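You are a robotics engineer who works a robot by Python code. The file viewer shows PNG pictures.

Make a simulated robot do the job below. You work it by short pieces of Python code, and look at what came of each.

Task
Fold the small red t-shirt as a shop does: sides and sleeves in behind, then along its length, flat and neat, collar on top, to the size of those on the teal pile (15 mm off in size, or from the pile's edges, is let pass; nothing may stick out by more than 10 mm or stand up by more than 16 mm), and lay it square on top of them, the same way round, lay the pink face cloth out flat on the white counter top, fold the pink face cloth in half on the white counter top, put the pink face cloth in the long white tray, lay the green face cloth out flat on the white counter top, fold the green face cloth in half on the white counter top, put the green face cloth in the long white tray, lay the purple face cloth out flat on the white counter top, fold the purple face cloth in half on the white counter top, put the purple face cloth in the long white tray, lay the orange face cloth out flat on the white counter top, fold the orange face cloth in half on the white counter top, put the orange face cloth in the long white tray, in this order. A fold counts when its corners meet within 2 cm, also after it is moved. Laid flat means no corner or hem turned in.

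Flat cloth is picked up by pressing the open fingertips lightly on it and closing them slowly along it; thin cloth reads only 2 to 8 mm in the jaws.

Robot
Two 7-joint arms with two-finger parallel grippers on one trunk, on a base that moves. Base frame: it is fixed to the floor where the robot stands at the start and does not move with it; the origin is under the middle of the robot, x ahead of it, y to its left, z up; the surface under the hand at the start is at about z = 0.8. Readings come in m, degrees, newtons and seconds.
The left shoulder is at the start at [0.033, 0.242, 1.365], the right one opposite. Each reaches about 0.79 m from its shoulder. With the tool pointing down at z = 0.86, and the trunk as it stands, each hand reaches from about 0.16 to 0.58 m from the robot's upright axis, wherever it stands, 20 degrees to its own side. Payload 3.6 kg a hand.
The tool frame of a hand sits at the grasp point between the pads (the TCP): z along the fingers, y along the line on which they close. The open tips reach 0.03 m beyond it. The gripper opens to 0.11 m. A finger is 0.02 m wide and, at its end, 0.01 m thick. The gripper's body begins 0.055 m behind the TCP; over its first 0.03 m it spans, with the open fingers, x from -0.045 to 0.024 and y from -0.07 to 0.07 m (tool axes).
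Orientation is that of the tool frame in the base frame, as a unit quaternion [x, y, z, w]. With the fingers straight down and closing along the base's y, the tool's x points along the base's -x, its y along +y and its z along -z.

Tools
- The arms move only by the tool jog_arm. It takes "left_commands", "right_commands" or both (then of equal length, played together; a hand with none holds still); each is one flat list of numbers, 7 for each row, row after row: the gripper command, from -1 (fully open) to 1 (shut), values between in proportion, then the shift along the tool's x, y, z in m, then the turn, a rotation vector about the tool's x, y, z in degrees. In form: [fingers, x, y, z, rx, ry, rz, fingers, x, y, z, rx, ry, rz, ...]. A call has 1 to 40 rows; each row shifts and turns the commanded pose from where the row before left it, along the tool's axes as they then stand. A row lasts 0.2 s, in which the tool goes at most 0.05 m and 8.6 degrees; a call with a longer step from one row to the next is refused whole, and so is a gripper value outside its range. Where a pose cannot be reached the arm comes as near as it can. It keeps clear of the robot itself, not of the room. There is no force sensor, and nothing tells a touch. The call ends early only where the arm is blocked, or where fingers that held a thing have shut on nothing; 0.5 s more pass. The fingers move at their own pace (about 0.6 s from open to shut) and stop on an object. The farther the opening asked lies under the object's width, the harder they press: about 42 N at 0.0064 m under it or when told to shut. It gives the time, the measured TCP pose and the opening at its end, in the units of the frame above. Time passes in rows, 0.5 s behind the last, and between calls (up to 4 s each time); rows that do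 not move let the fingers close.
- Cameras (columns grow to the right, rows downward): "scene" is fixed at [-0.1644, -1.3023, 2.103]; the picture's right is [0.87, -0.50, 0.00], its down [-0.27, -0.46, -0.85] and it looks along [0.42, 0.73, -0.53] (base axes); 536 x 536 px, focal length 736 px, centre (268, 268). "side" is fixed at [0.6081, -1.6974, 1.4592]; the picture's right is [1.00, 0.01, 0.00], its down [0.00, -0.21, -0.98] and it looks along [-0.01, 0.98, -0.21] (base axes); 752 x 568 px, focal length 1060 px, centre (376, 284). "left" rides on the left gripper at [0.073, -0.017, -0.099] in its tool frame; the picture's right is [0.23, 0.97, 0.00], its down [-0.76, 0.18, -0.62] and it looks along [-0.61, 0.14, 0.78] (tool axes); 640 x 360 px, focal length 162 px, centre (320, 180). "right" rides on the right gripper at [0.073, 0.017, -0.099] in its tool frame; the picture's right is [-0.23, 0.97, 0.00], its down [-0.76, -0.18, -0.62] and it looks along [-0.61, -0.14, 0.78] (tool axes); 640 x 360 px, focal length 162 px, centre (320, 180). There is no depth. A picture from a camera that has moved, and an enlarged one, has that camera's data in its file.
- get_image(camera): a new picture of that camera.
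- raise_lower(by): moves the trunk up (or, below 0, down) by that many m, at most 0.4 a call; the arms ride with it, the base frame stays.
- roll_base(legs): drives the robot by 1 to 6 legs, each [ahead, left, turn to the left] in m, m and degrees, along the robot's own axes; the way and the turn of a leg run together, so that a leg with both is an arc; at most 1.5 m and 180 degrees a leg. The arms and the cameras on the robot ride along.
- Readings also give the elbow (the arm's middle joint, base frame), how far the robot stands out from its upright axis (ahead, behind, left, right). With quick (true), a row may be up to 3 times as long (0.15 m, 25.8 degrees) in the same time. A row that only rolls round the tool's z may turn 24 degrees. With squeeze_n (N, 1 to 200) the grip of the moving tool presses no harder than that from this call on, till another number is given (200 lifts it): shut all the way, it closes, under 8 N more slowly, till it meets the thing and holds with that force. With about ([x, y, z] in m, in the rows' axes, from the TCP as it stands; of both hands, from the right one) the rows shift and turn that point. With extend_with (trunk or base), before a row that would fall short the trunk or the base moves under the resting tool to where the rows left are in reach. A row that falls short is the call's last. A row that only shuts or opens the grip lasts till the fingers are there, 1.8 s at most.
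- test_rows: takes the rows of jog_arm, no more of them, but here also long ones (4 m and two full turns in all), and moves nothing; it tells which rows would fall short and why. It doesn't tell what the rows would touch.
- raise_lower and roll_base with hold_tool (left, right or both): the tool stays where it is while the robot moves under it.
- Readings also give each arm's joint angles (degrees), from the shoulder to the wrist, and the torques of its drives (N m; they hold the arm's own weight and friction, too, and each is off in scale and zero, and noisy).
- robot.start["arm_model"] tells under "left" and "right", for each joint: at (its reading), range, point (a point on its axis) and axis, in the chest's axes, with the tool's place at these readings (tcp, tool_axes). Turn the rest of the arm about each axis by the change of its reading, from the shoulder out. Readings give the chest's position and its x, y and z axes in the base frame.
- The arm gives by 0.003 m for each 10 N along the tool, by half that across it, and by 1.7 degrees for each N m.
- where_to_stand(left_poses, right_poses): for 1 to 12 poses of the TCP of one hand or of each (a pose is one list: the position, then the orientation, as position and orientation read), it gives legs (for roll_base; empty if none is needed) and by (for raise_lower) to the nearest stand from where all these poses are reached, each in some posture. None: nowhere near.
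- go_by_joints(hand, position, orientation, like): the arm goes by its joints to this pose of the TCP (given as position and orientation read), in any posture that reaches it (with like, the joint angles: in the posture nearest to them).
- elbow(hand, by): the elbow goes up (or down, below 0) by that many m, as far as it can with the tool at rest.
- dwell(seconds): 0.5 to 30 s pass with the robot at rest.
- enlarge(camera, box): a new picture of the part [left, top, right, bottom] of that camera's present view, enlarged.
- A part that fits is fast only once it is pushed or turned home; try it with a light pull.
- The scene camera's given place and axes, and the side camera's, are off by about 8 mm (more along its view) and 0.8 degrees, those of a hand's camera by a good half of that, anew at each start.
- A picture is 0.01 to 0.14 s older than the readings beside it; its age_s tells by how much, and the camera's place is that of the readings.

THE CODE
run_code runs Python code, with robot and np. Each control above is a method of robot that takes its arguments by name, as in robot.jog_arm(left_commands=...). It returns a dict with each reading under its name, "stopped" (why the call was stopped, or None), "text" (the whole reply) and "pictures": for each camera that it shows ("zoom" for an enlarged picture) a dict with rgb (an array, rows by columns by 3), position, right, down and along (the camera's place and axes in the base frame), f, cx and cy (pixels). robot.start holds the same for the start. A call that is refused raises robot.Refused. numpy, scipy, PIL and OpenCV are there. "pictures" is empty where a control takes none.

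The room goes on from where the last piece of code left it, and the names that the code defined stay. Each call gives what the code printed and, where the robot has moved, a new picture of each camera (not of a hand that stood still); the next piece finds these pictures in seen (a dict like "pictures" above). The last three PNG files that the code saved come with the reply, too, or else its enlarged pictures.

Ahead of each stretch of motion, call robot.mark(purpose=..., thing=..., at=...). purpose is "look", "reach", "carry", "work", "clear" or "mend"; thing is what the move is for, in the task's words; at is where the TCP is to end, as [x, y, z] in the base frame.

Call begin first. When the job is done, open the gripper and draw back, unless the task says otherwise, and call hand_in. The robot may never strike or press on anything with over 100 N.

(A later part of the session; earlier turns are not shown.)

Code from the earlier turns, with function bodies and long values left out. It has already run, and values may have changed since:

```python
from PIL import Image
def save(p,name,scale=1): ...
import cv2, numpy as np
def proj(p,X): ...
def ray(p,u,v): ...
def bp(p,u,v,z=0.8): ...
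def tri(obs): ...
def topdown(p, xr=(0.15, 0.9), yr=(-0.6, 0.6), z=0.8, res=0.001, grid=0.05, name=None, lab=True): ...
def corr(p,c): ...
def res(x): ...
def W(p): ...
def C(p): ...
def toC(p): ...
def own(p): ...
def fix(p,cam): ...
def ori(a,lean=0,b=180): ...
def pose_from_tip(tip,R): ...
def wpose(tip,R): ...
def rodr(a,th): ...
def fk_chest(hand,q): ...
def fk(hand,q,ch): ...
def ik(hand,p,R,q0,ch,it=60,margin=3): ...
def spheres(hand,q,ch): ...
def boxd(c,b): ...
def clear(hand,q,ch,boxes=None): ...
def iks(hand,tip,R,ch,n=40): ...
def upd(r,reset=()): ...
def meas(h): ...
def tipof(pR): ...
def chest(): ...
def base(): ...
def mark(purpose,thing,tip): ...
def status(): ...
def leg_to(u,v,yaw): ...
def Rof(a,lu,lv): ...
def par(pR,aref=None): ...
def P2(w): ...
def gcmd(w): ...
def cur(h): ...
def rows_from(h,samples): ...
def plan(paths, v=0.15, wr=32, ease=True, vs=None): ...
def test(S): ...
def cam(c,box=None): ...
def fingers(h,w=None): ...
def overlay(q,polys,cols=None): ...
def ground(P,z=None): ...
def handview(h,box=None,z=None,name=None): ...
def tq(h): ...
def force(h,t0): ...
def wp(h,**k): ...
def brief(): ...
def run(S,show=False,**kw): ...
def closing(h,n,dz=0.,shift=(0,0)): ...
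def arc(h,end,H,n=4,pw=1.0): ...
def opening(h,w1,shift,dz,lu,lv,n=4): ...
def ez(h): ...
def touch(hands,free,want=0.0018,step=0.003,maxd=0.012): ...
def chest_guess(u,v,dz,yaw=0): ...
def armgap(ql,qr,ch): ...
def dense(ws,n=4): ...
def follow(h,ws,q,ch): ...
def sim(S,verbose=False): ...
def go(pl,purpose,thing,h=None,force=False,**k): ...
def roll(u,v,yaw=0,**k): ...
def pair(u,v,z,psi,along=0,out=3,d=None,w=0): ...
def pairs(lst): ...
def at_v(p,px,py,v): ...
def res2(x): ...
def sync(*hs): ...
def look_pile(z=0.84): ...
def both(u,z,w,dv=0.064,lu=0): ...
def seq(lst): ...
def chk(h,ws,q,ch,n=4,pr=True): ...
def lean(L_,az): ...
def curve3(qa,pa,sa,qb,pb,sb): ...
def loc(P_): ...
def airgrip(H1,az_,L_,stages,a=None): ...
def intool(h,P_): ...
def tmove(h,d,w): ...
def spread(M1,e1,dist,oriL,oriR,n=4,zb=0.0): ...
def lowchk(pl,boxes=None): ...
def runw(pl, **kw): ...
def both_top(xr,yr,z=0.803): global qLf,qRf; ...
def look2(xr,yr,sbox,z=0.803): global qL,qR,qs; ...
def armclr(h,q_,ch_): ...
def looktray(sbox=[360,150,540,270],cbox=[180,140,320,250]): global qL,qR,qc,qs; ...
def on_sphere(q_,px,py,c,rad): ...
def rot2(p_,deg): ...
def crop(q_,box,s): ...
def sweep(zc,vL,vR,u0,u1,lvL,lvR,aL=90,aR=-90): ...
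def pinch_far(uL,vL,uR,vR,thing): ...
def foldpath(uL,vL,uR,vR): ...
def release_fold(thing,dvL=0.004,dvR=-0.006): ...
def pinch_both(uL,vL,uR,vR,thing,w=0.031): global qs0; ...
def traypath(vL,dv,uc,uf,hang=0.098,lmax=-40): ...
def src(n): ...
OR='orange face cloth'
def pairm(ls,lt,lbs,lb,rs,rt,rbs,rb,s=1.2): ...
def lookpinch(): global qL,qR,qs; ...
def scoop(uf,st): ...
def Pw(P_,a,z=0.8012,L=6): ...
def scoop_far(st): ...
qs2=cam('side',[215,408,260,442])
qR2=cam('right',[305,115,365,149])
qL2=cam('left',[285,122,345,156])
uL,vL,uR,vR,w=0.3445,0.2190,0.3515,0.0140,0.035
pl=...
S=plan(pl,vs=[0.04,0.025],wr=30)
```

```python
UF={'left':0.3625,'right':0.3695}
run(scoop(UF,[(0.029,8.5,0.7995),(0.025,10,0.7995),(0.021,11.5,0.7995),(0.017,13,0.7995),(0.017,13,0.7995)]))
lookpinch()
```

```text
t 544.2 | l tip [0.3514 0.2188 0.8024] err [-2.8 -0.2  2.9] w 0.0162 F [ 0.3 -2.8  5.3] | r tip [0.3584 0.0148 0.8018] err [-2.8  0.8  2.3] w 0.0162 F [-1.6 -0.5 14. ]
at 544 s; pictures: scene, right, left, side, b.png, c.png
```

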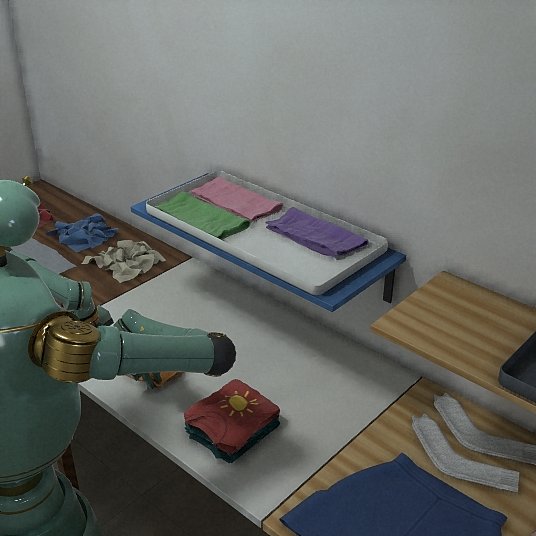

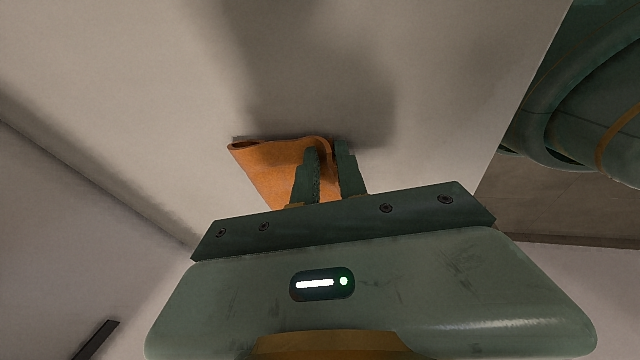

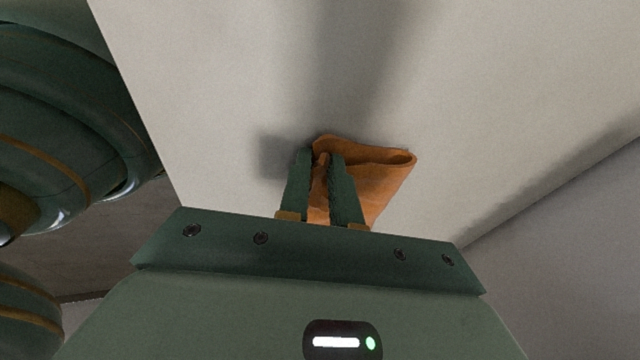

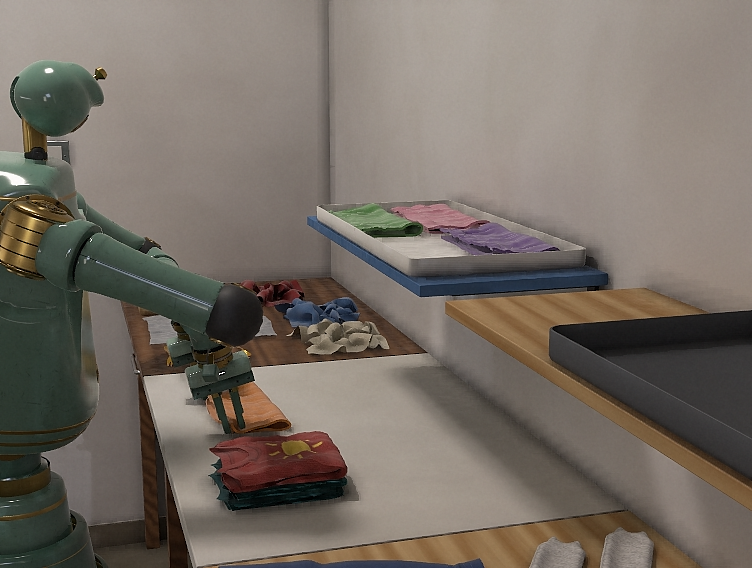

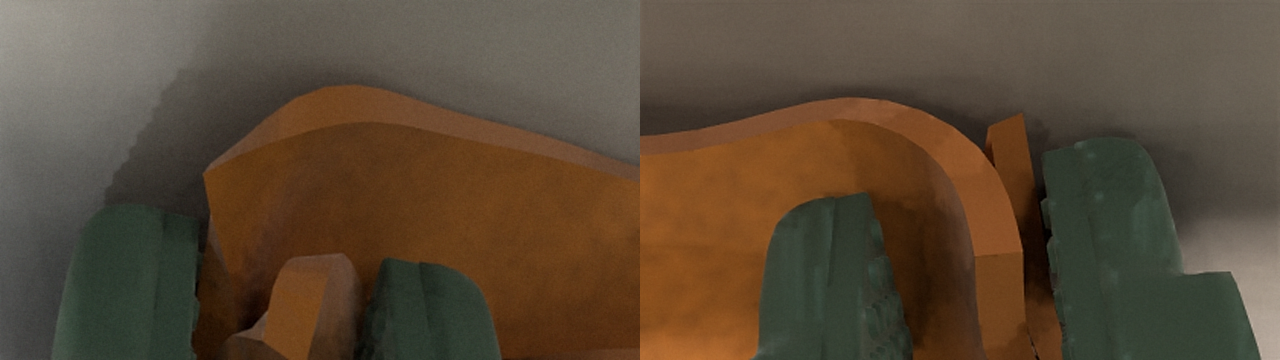

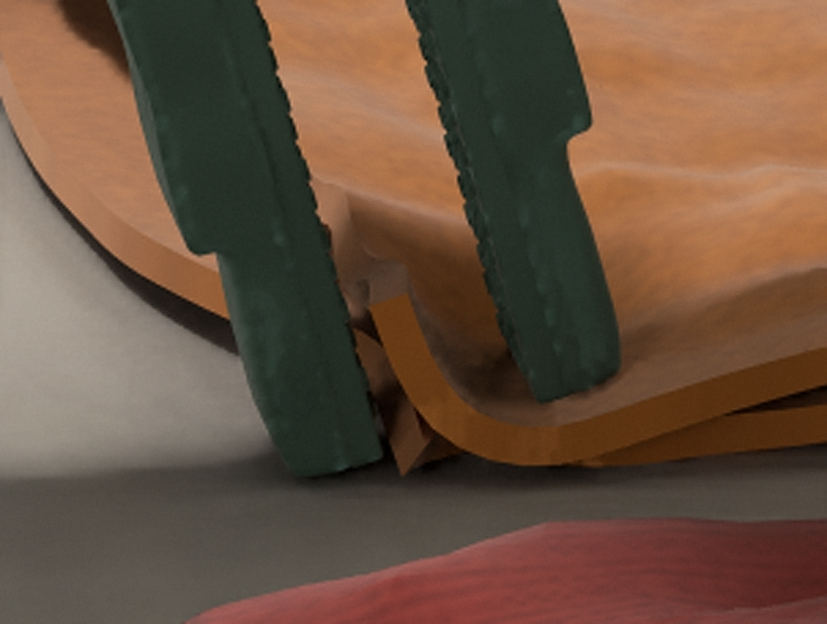

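```python
run(scoop(UF,[(0.013,14,0.7997),(0,15,0.8002),(0,15,0.8005)]),squeeze_n=20)
lookpinch()
l0,r0=cur('left'),cur('right'); dv=l0[1]-r0[1]; du=l0[0]-r0[0]; dist=np.hypot(dv,du); print(dv,du,dist,base())
prof=[(0.010,0.830,-15,0.0),(0.045,0.885,-14,0.15),(0.064,0.96,-13,0.45),(0.072,1.10,-15,0.85),(0.085,1.225,-22,1.0)]
pl={'left':[],'right':[]}
for d_,z_,l_,t in prof:
    um=(l0[0]+r0[0])/2+d_; vm=(l0[1]+r0[1])/2*(1-t)+0.075*t; du_=du*(1-t); dv_=np.sqrt(dist**2-du_**2)
    pl['left'].append([um+du_/2,vm+dv_/2,z_,90,l_,1+2*t,0]); pl['right'].append([um-du_/2,vm-dv_/2,z_,-90,l_,-1-t,0])
S=plan(pl,vs=[0.05,0.10,0.15,0.18,0.15],wr=30); sim(S); r=test(S); lowchk(pl)
```

```text
t 545.3 | l tip [0.3589 0.2188 0.8021] err [-1.2 -0.2  1.6] w 0.0104 F [ 5.6 -6.2  2.2] | r tip [0.3667 0.0151 0.8026] err [-0.4  1.1  2.1] w 0.0050 F [ 2.6 -2.2 13.3]
0.205 -0.007000000000000006 0.20511947737842937 (np.float64(-0.018428042058095118), np.float64(0.08452962359968887), np.float64(0.0))
 sim left 19 rows; end q [ 121.   28.  -73.  103.  143. -130.   34.] min clr 0.089@11 max err 0.0000@0
 sim right 19 rows; end q [ 128.   32.  -82.  105. -122.  122.  122.] min clr 0.087@10 max err 0.0000@0
 gap 0.097@0
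 test: every row is in reach
left low clr {'pile': 0.331}
right low clr {'pile': 0.085}
at 545 s; pictures: scene, right, left, side, b.png, c.png
```

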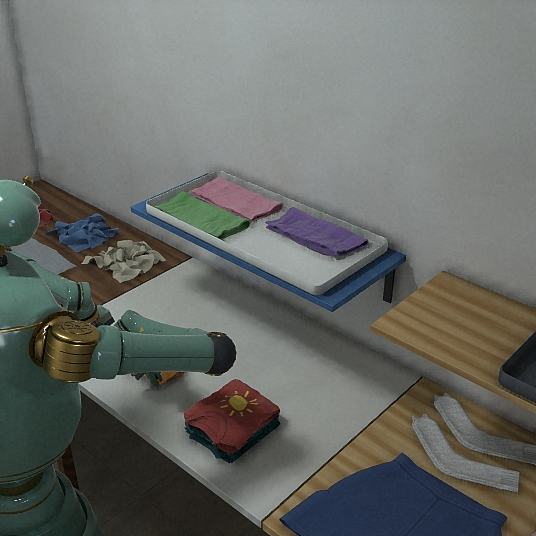

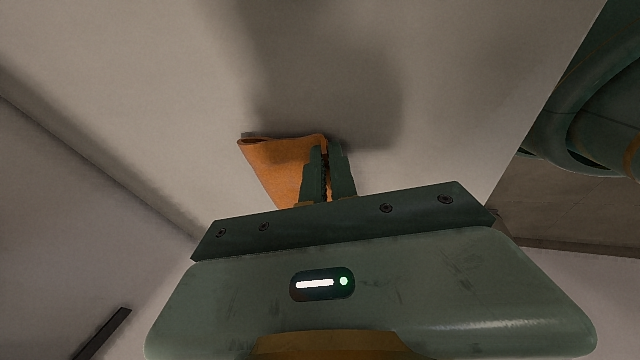

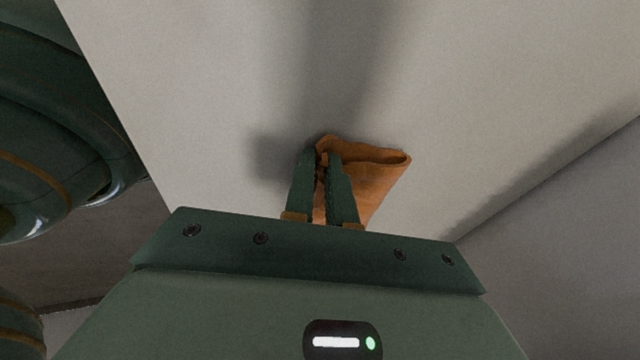

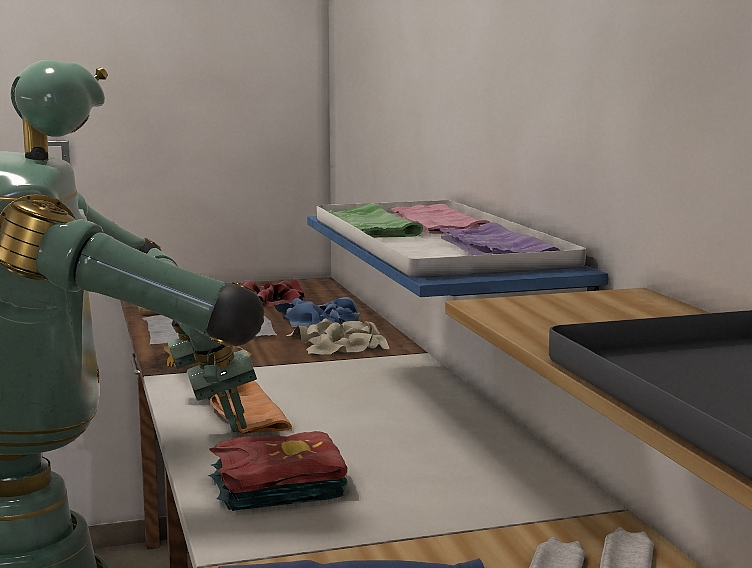

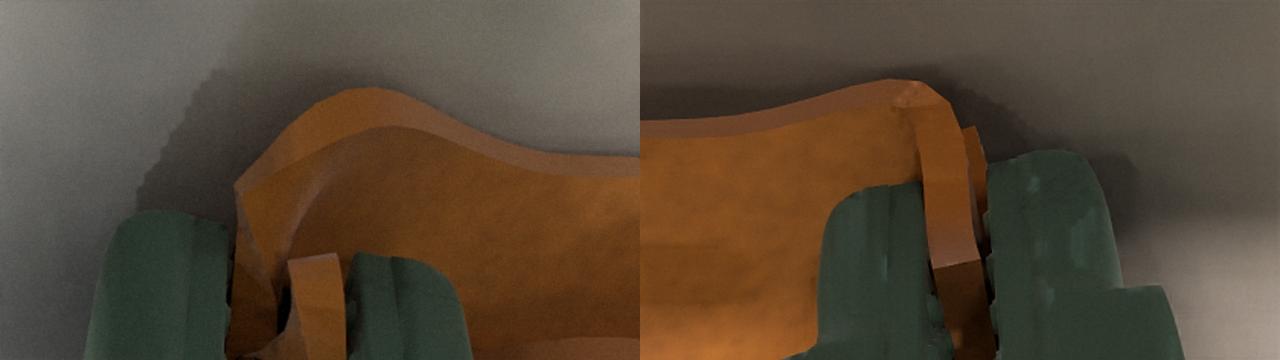

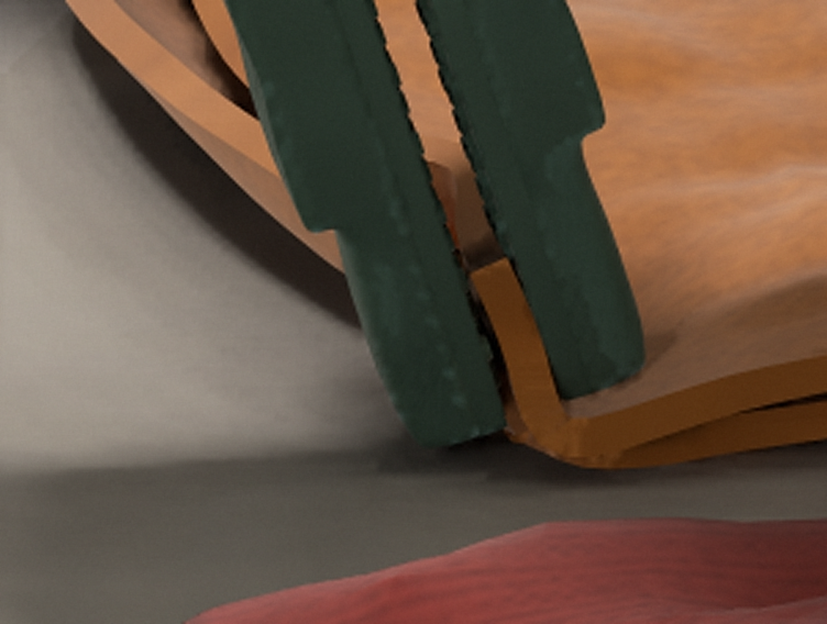

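```python
upd(robot.dwell(seconds=0.5)); brief()
qL=cam('left',[295,128,355,188]); save(qL,'b.png',1.8)
qs=cam('side',[195,372,245,410]); save(qs,'c.png',1.2)
```

```text
t 545.8 | l tip [0.3589 0.2188 0.8021] err [-1.2 -0.2  1.6] w 0.0108 F [ 5.3 -6.1  2.5] | r tip [0.3664 0.0149 0.8026] err [-0.7  0.9  2.1] w 0.0050 F [ 3.3 -2.4 11.9]
at 546 s; pictures: scene, side, b.png, c.png
```

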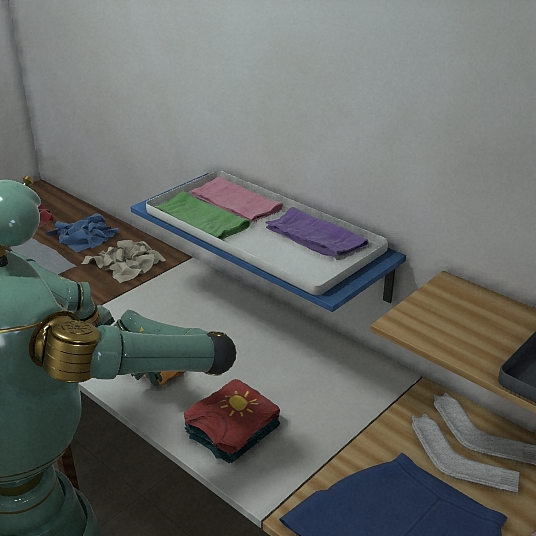

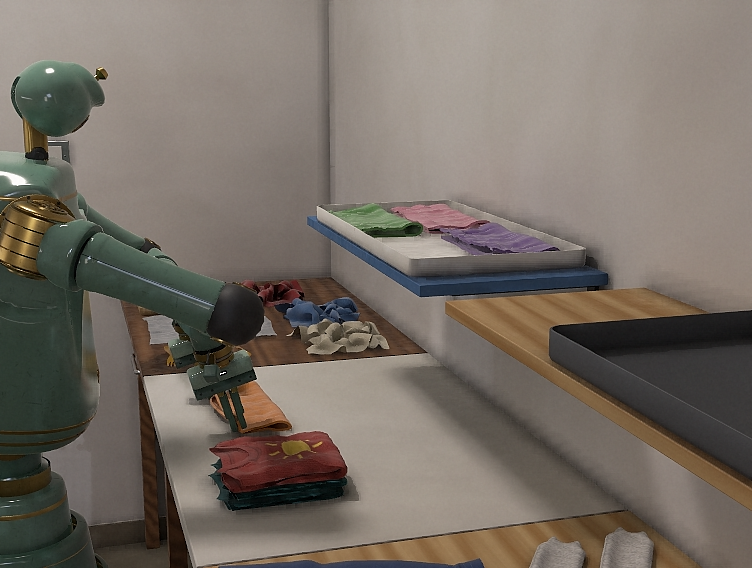

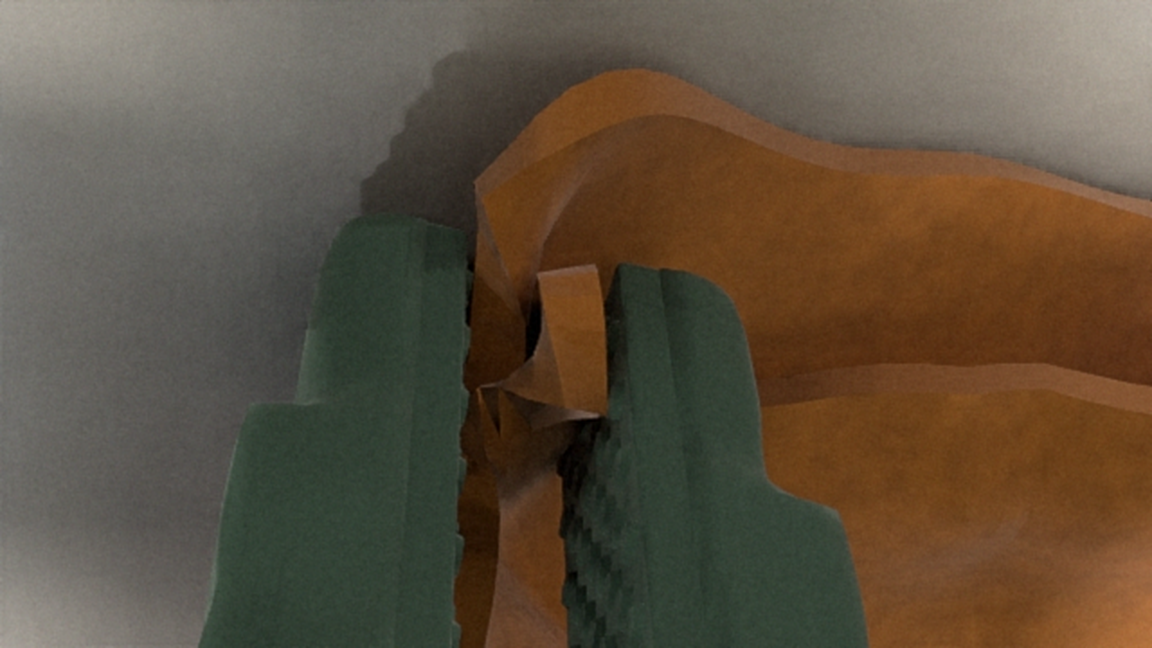

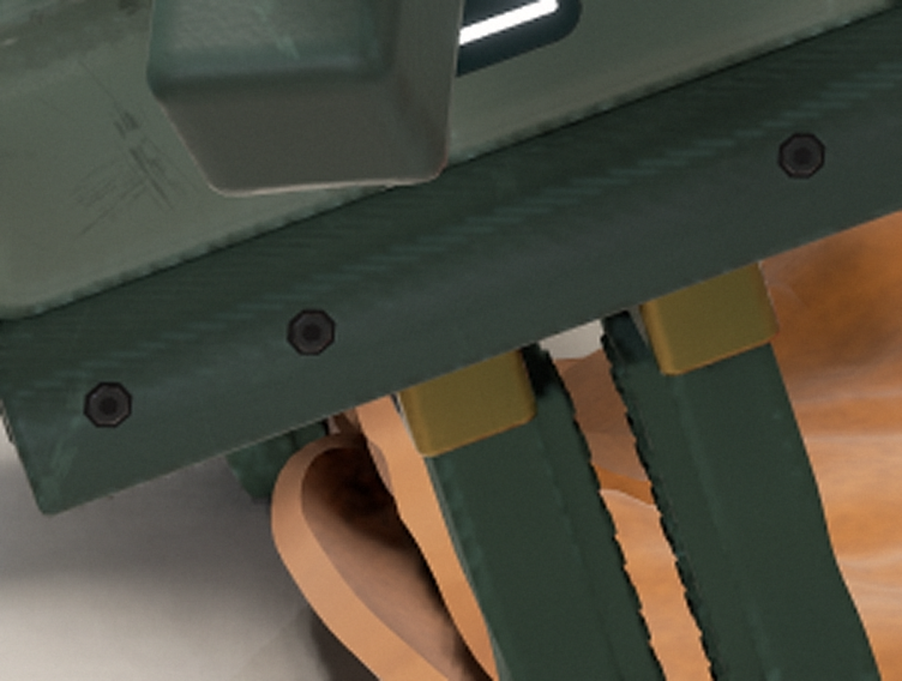

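```python
pl1={h:pl[h][:3] for h in pl}
S=plan(pl1,vs=[0.05,0.10,0.12],wr=30); sim(S)
mark('carry',OR,[0.612,-0.065,1.158]); run(S)
qL=cam('left',[270,95,370,195]); qR=cam('right',[280,85,390,195]); Image.fromarray(np.hstack([qL['rgb'],qR['rgb']])).save('b.png')
qs=cam('side',[200,290,340,420]); save(qs,'c.png',1.3)
```

```text
sim left 12 rows; end q [  84.   36.  -78.  121.  109. -117.   30.] min clr 0.099@11 max err 0.0000@0
 sim right 12 rows; end q [  96.   31.  -92.  117. -138.  104.  144.] min clr 0.095@11 max err 0.0000@0
 gap 0.097@3
t 549.3 | l tip [0.426  0.2012 0.9592] err [ 0.3  0.9 -0.8] w 0.0104 F [-3.2 -1.7  0.6] | r tip [ 0.4298 -0.0052  0.9591] err [ 0.3 -0.5 -0.9] w 0.0050 F [-5.3 -4.3  7.2]
at 550 s; pictures: scene, right, left, side, b.png, c.png
```

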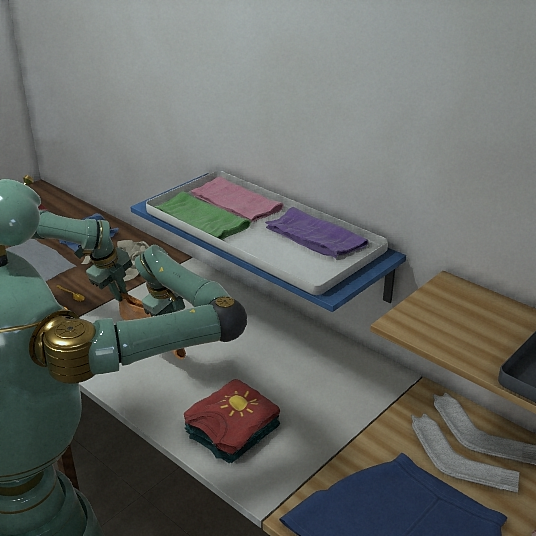

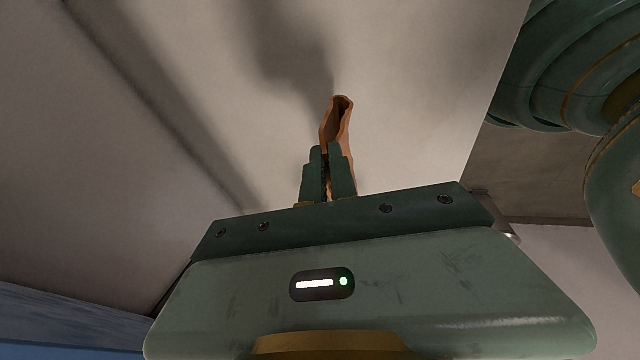

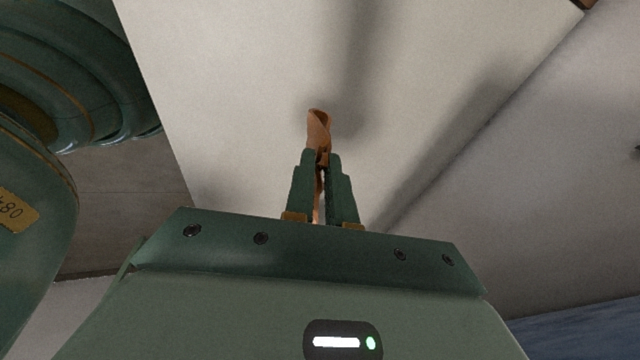

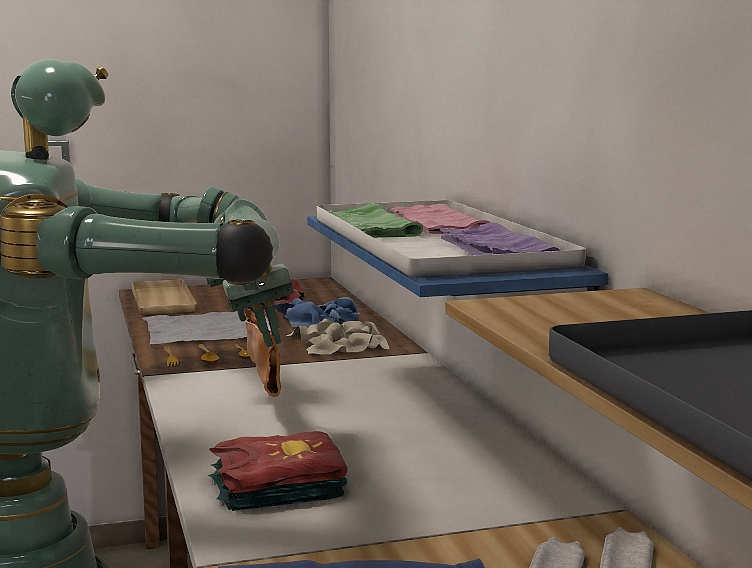

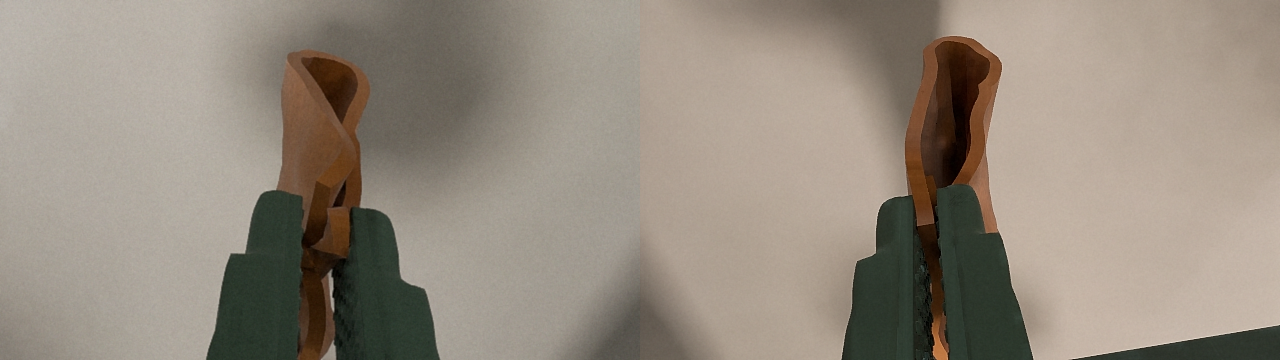

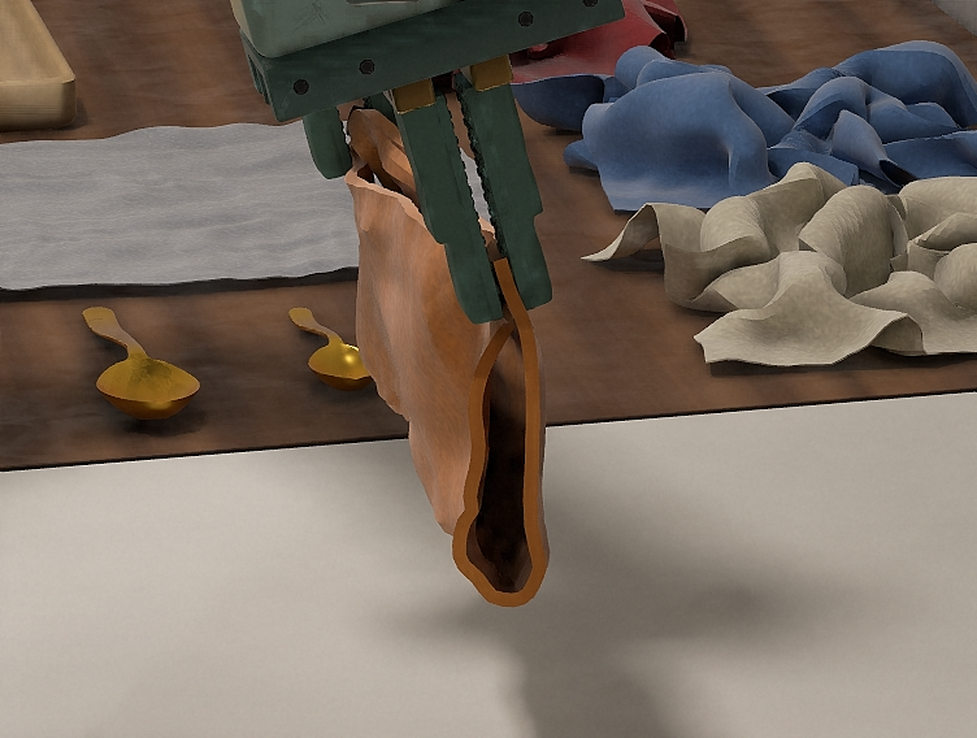

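```python
print(at_v(qs,510/1.3,605/1.3,-0.015),at_v(qs,512/1.3,313/1.3,-0.015))
pl2={h:pl[h][3:] for h in pl}
S=plan(pl2,vs=[0.18,0.15],wr=30); sim(S); r=test(S); assert 'every row' in r['text']
run(S)
roll(0.005,-0.155,0); sync('left','right'); print(cur('left'),cur('right'))
qL=cam('left'); qR=cam('right')
topdown(qR,xr=(0.54,0.88),yr=(-0.38,0.0),z=1.145,res=0.0005,grid=0.02,name='_r.png'); topdown(cam('scene',[220,180,400,310]),xr=(0.54,0.88),yr=(-0.38,0.04),z=1.145,res=0.0005,grid=0.02,name='a.png');
```

```text
[ 0.4275 -0.015   0.8652] [ 0.4301 -0.015   0.9601]
 sim left 10 rows; end q [ 121.   28.  -73.  103.  143. -131.   34.] min clr 0.091@1 max err 0.0000@0
 sim right 10 rows; end q [ 127.   32.  -81.  105. -122.  123.  122.] min clr 0.088@1 max err 0.0000@0
 gap 0.103@0
 test: every row is in reach
t 552.5 | l tip [0.449  0.1778 1.2245] err [ 0.4  0.3 -0.5] w 0.0104 F [-12.5   2.5  -2.4] | r tip [ 0.4482 -0.0285  1.2239] err [-0.4 -0.9 -1.1] w 0.0050 F [-13.1  -3.4   4.2]
base [ 0.0029 -0.1602  0.2   ]
t 554.6 | l tip [ 0.4722 -0.0606  1.2245] err [ 2.6  5.  -0.5] w 0.0104 F [-13.4   4.4  -2.7] | r tip [ 0.4716 -0.2674  1.2243] err [ 1.2  3.3 -0.7] w 0.0050 F [-14.7  -3.8   2.8]
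[  0.4722  -0.0606   1.2245  90.2044 -21.8893   3.0232   0.    ] [  0.4716  -0.2674   1.2243 -89.7014 -22.0699  -1.9993   0.    ]
at 555 s; pictures: scene, right, left, side, _r.png, a.png
```

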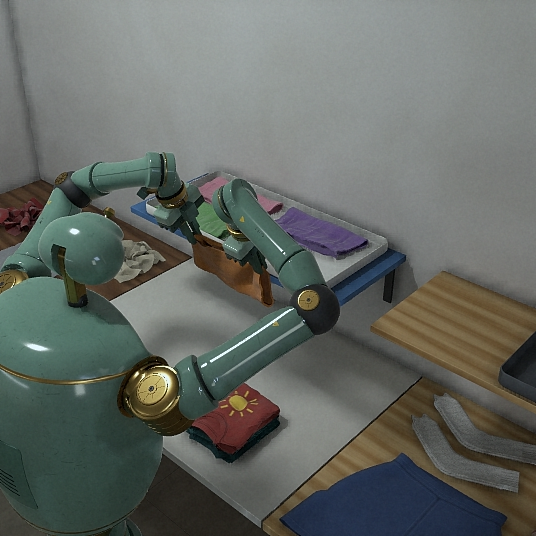

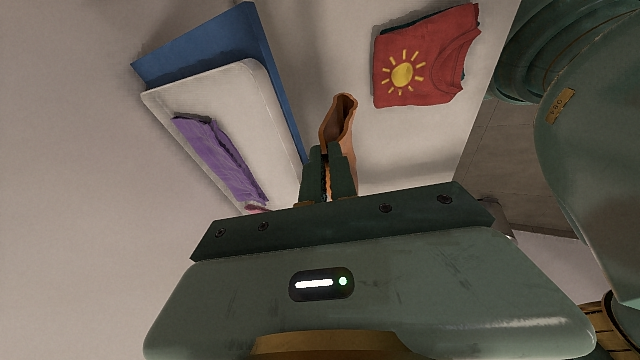

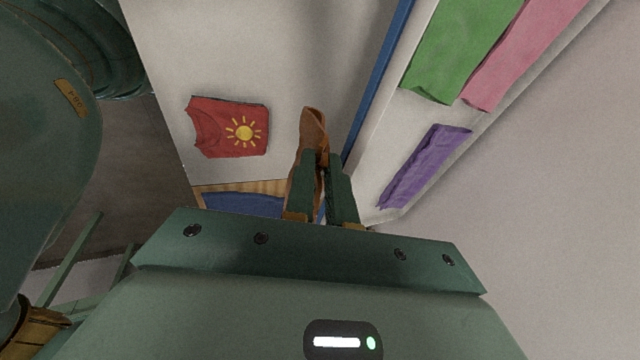

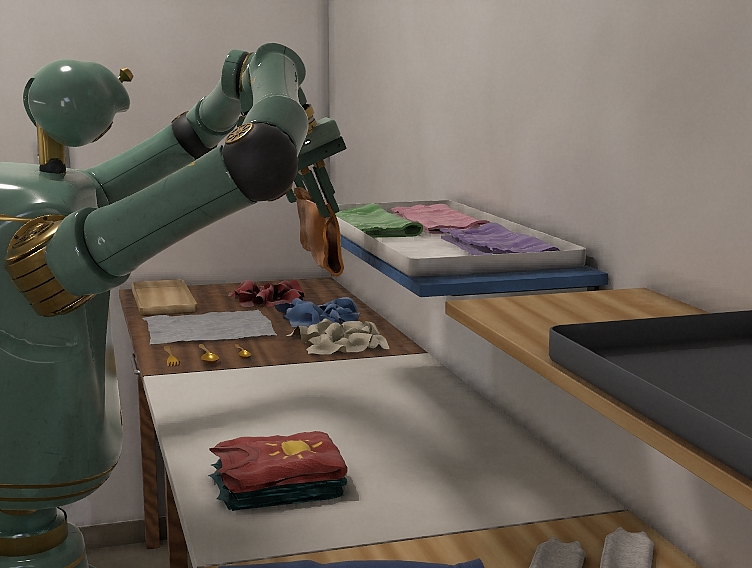

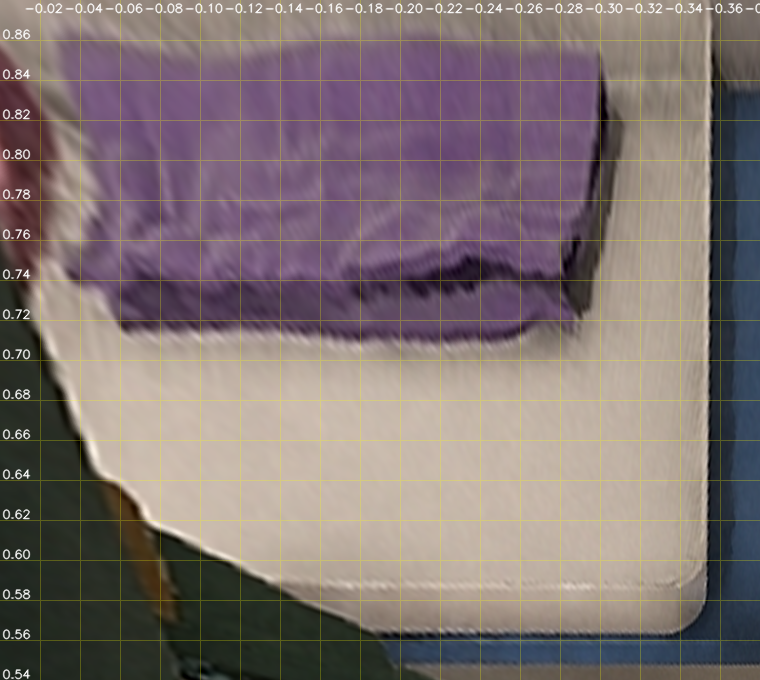

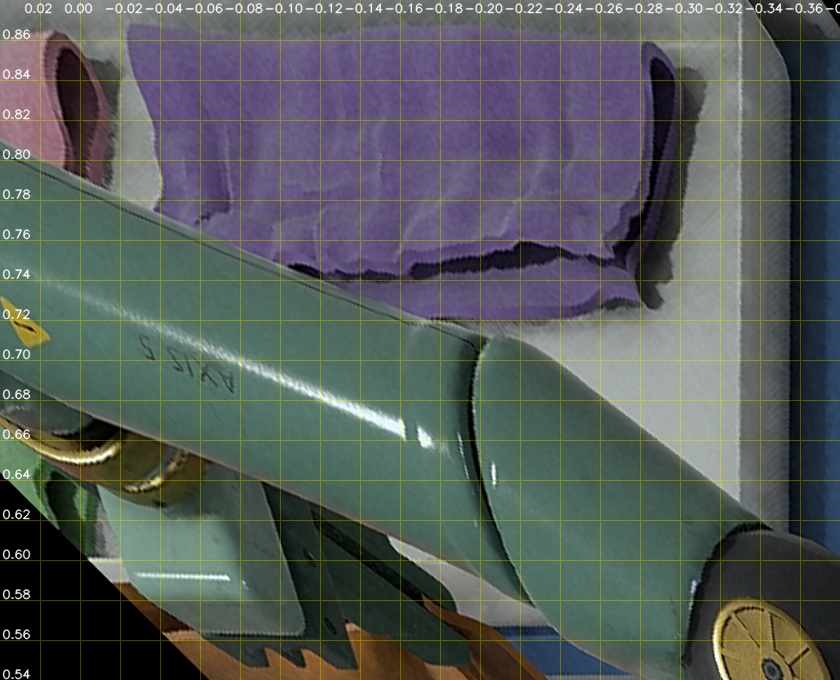

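```python
vL,vR=-0.064,-0.270
prof=[(0.505,1.272,-26),(0.575,1.297,-31),(0.650,1.288,-37),(0.686,1.264,-40),(0.693,1.246,-40)]
pl={'left':[[u_,vL,z_,90,l_,3,0] for u_,z_,l_ in prof],'right':[[u_,vR,z_,-90,l_,-2,0] for u_,z_,l_ in prof]}
S=plan(pl,vs=[0.11,0.13,0.13,0.09,0.05],wr=30); sim(S); r=test(S); assert 'every row' in r['text']
run(S); looktray(sbox=[370,160,550,295],cbox=[240,170,380,310])
topdown(cam('right'),xr=(0.54,0.80),yr=(-0.38,-0.1),z=1.167,res=0.0005,grid=0.02,name='_r.png'); topdown(cam('left'),xr=(0.54,0.80),yr=(-0.2,0.08),z=1.167,res=0.0005,grid=0.02,name='_l.png')
a_=Image.open('_l.png'); b_=Image.open('_r.png'); im_=Image.new('RGB',(a_.width*2+10,a_.height)); im_.paste(a_,(0,0)); im_.paste(b_,(a_.width+10,0)); im_.save('a.png')
Image.open('c.png').save('c.png'); Image.open('b.png').save('b.png')
```

```text
sim left 15 rows; end q [ 107.   10.  -57.   61.   90. -115.  -11.] min clr 0.101@14 max err 0.0000@0
 sim right 15 rows; end q [ 120.   18.  -84.   64. -134.   98.  107.] min clr 0.101@14 max err 0.0000@0
 gap 0.108@13
 test: every row is in reach
t 559.4 | l tip [ 0.6929 -0.0659  1.246 ] err [-0.1 -1.9  0. ] w 0.0104 F [-5.8 -0.1 -8.1] | r tip [ 0.6919 -0.271   1.2461] err [-1.1 -1.   0.1] w 0.0047 F [-7.9  0.6 -2.8]
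at 560 s; pictures: scene, right, left, side, a.png, c.png, b.png
```

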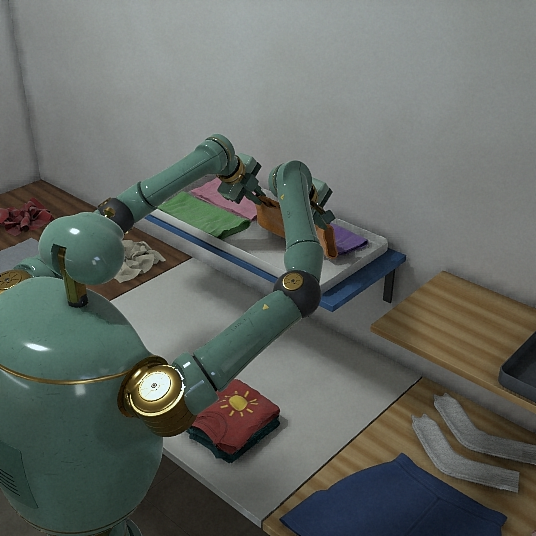

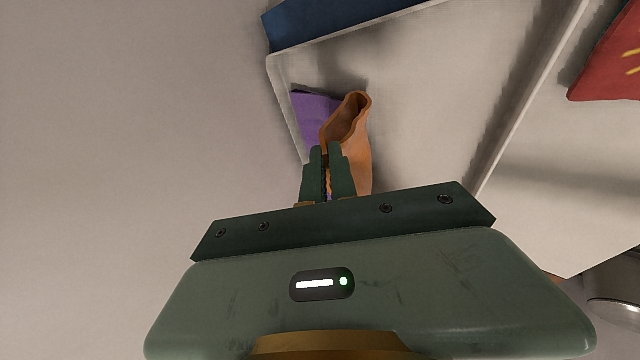

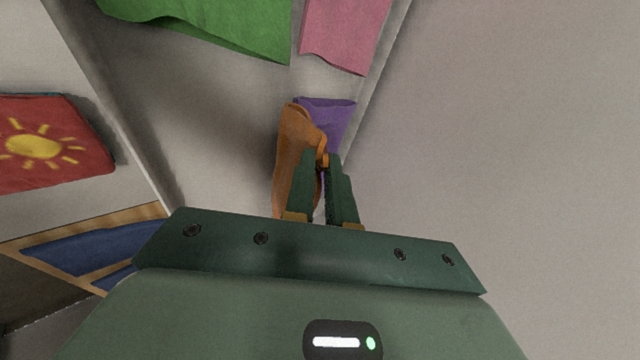

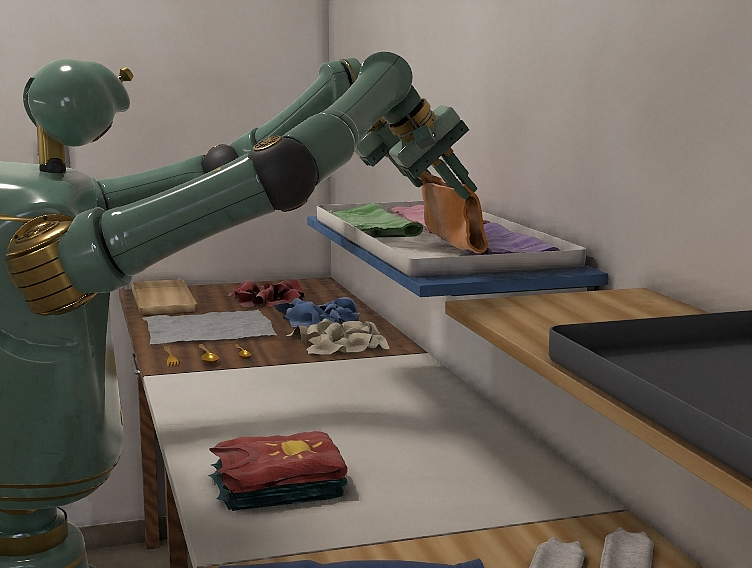

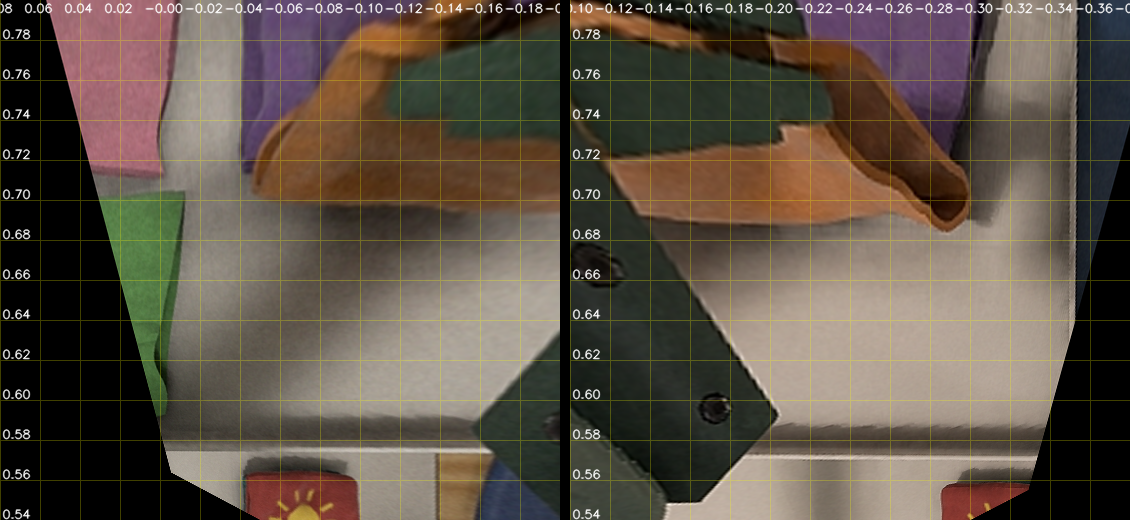

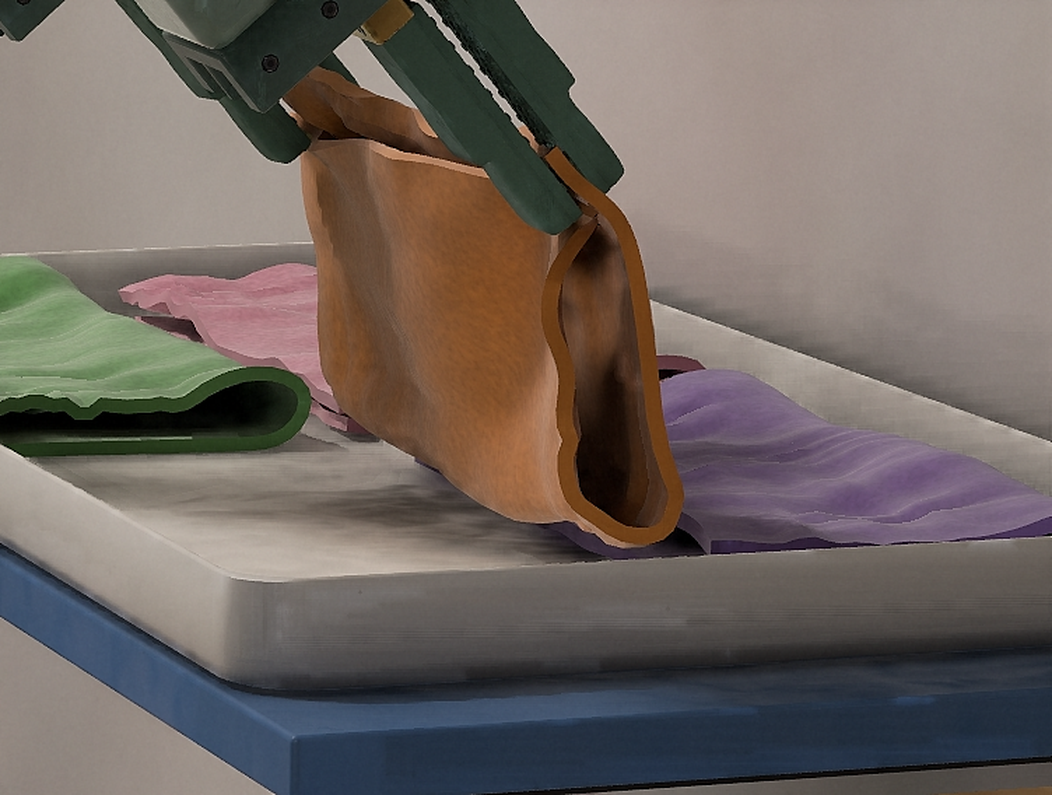

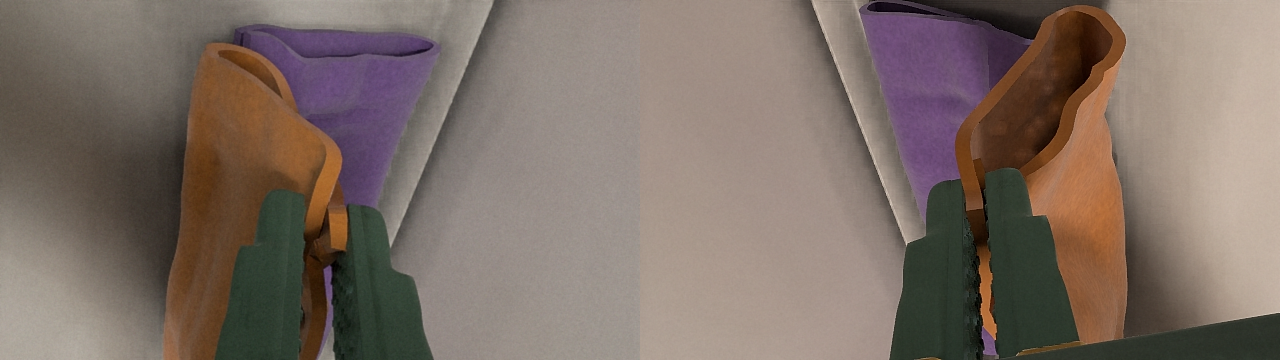

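```python
prof=[(0.686,1.232,-40),(0.666,1.209,-37),(0.640,1.184,-32),(0.621,1.168,-27),(0.610,1.158,-23)]
pl={'left':[[u_-0.001,vL,z_,90,l_,3,0] for u_,z_,l_ in prof],'right':[[u_,vR,z_,-90,l_,-2,0] for u_,z_,l_ in prof]}
S=plan(pl,vs=[0.04,0.06,0.07,0.06,0.035],wr=30); sim(S); r=test(S); assert 'every row' in r['text']
run(S); looktray(sbox=[370,170,530,290],cbox=[240,170,380,310])
```

```text
sim left 13 rows; end q [ 102.   18.  -64.   79.  116. -128.   11.] min clr 0.060@8 max err 0.0000@0
 sim right 13 rows; end q [ 116.   24.  -87.   81. -128.  108.  112.] min clr 0.059@8 max err 0.0000@0
 gap 0.108@1
 test: every row is in reach
t 562.8 | l tip [ 0.6091 -0.0658  1.1574] err [ 0.1 -1.8 -0.6] w 0.0104 F [-8.   1.4 -6.9] | r tip [ 0.6102 -0.2716  1.1582] err [ 0.2 -1.6  0.2] w 0.0047 F [-8.6 -1.6 -0.4]
at 563 s; pictures: scene, right, left, side, c.png, b.png, a.png
```

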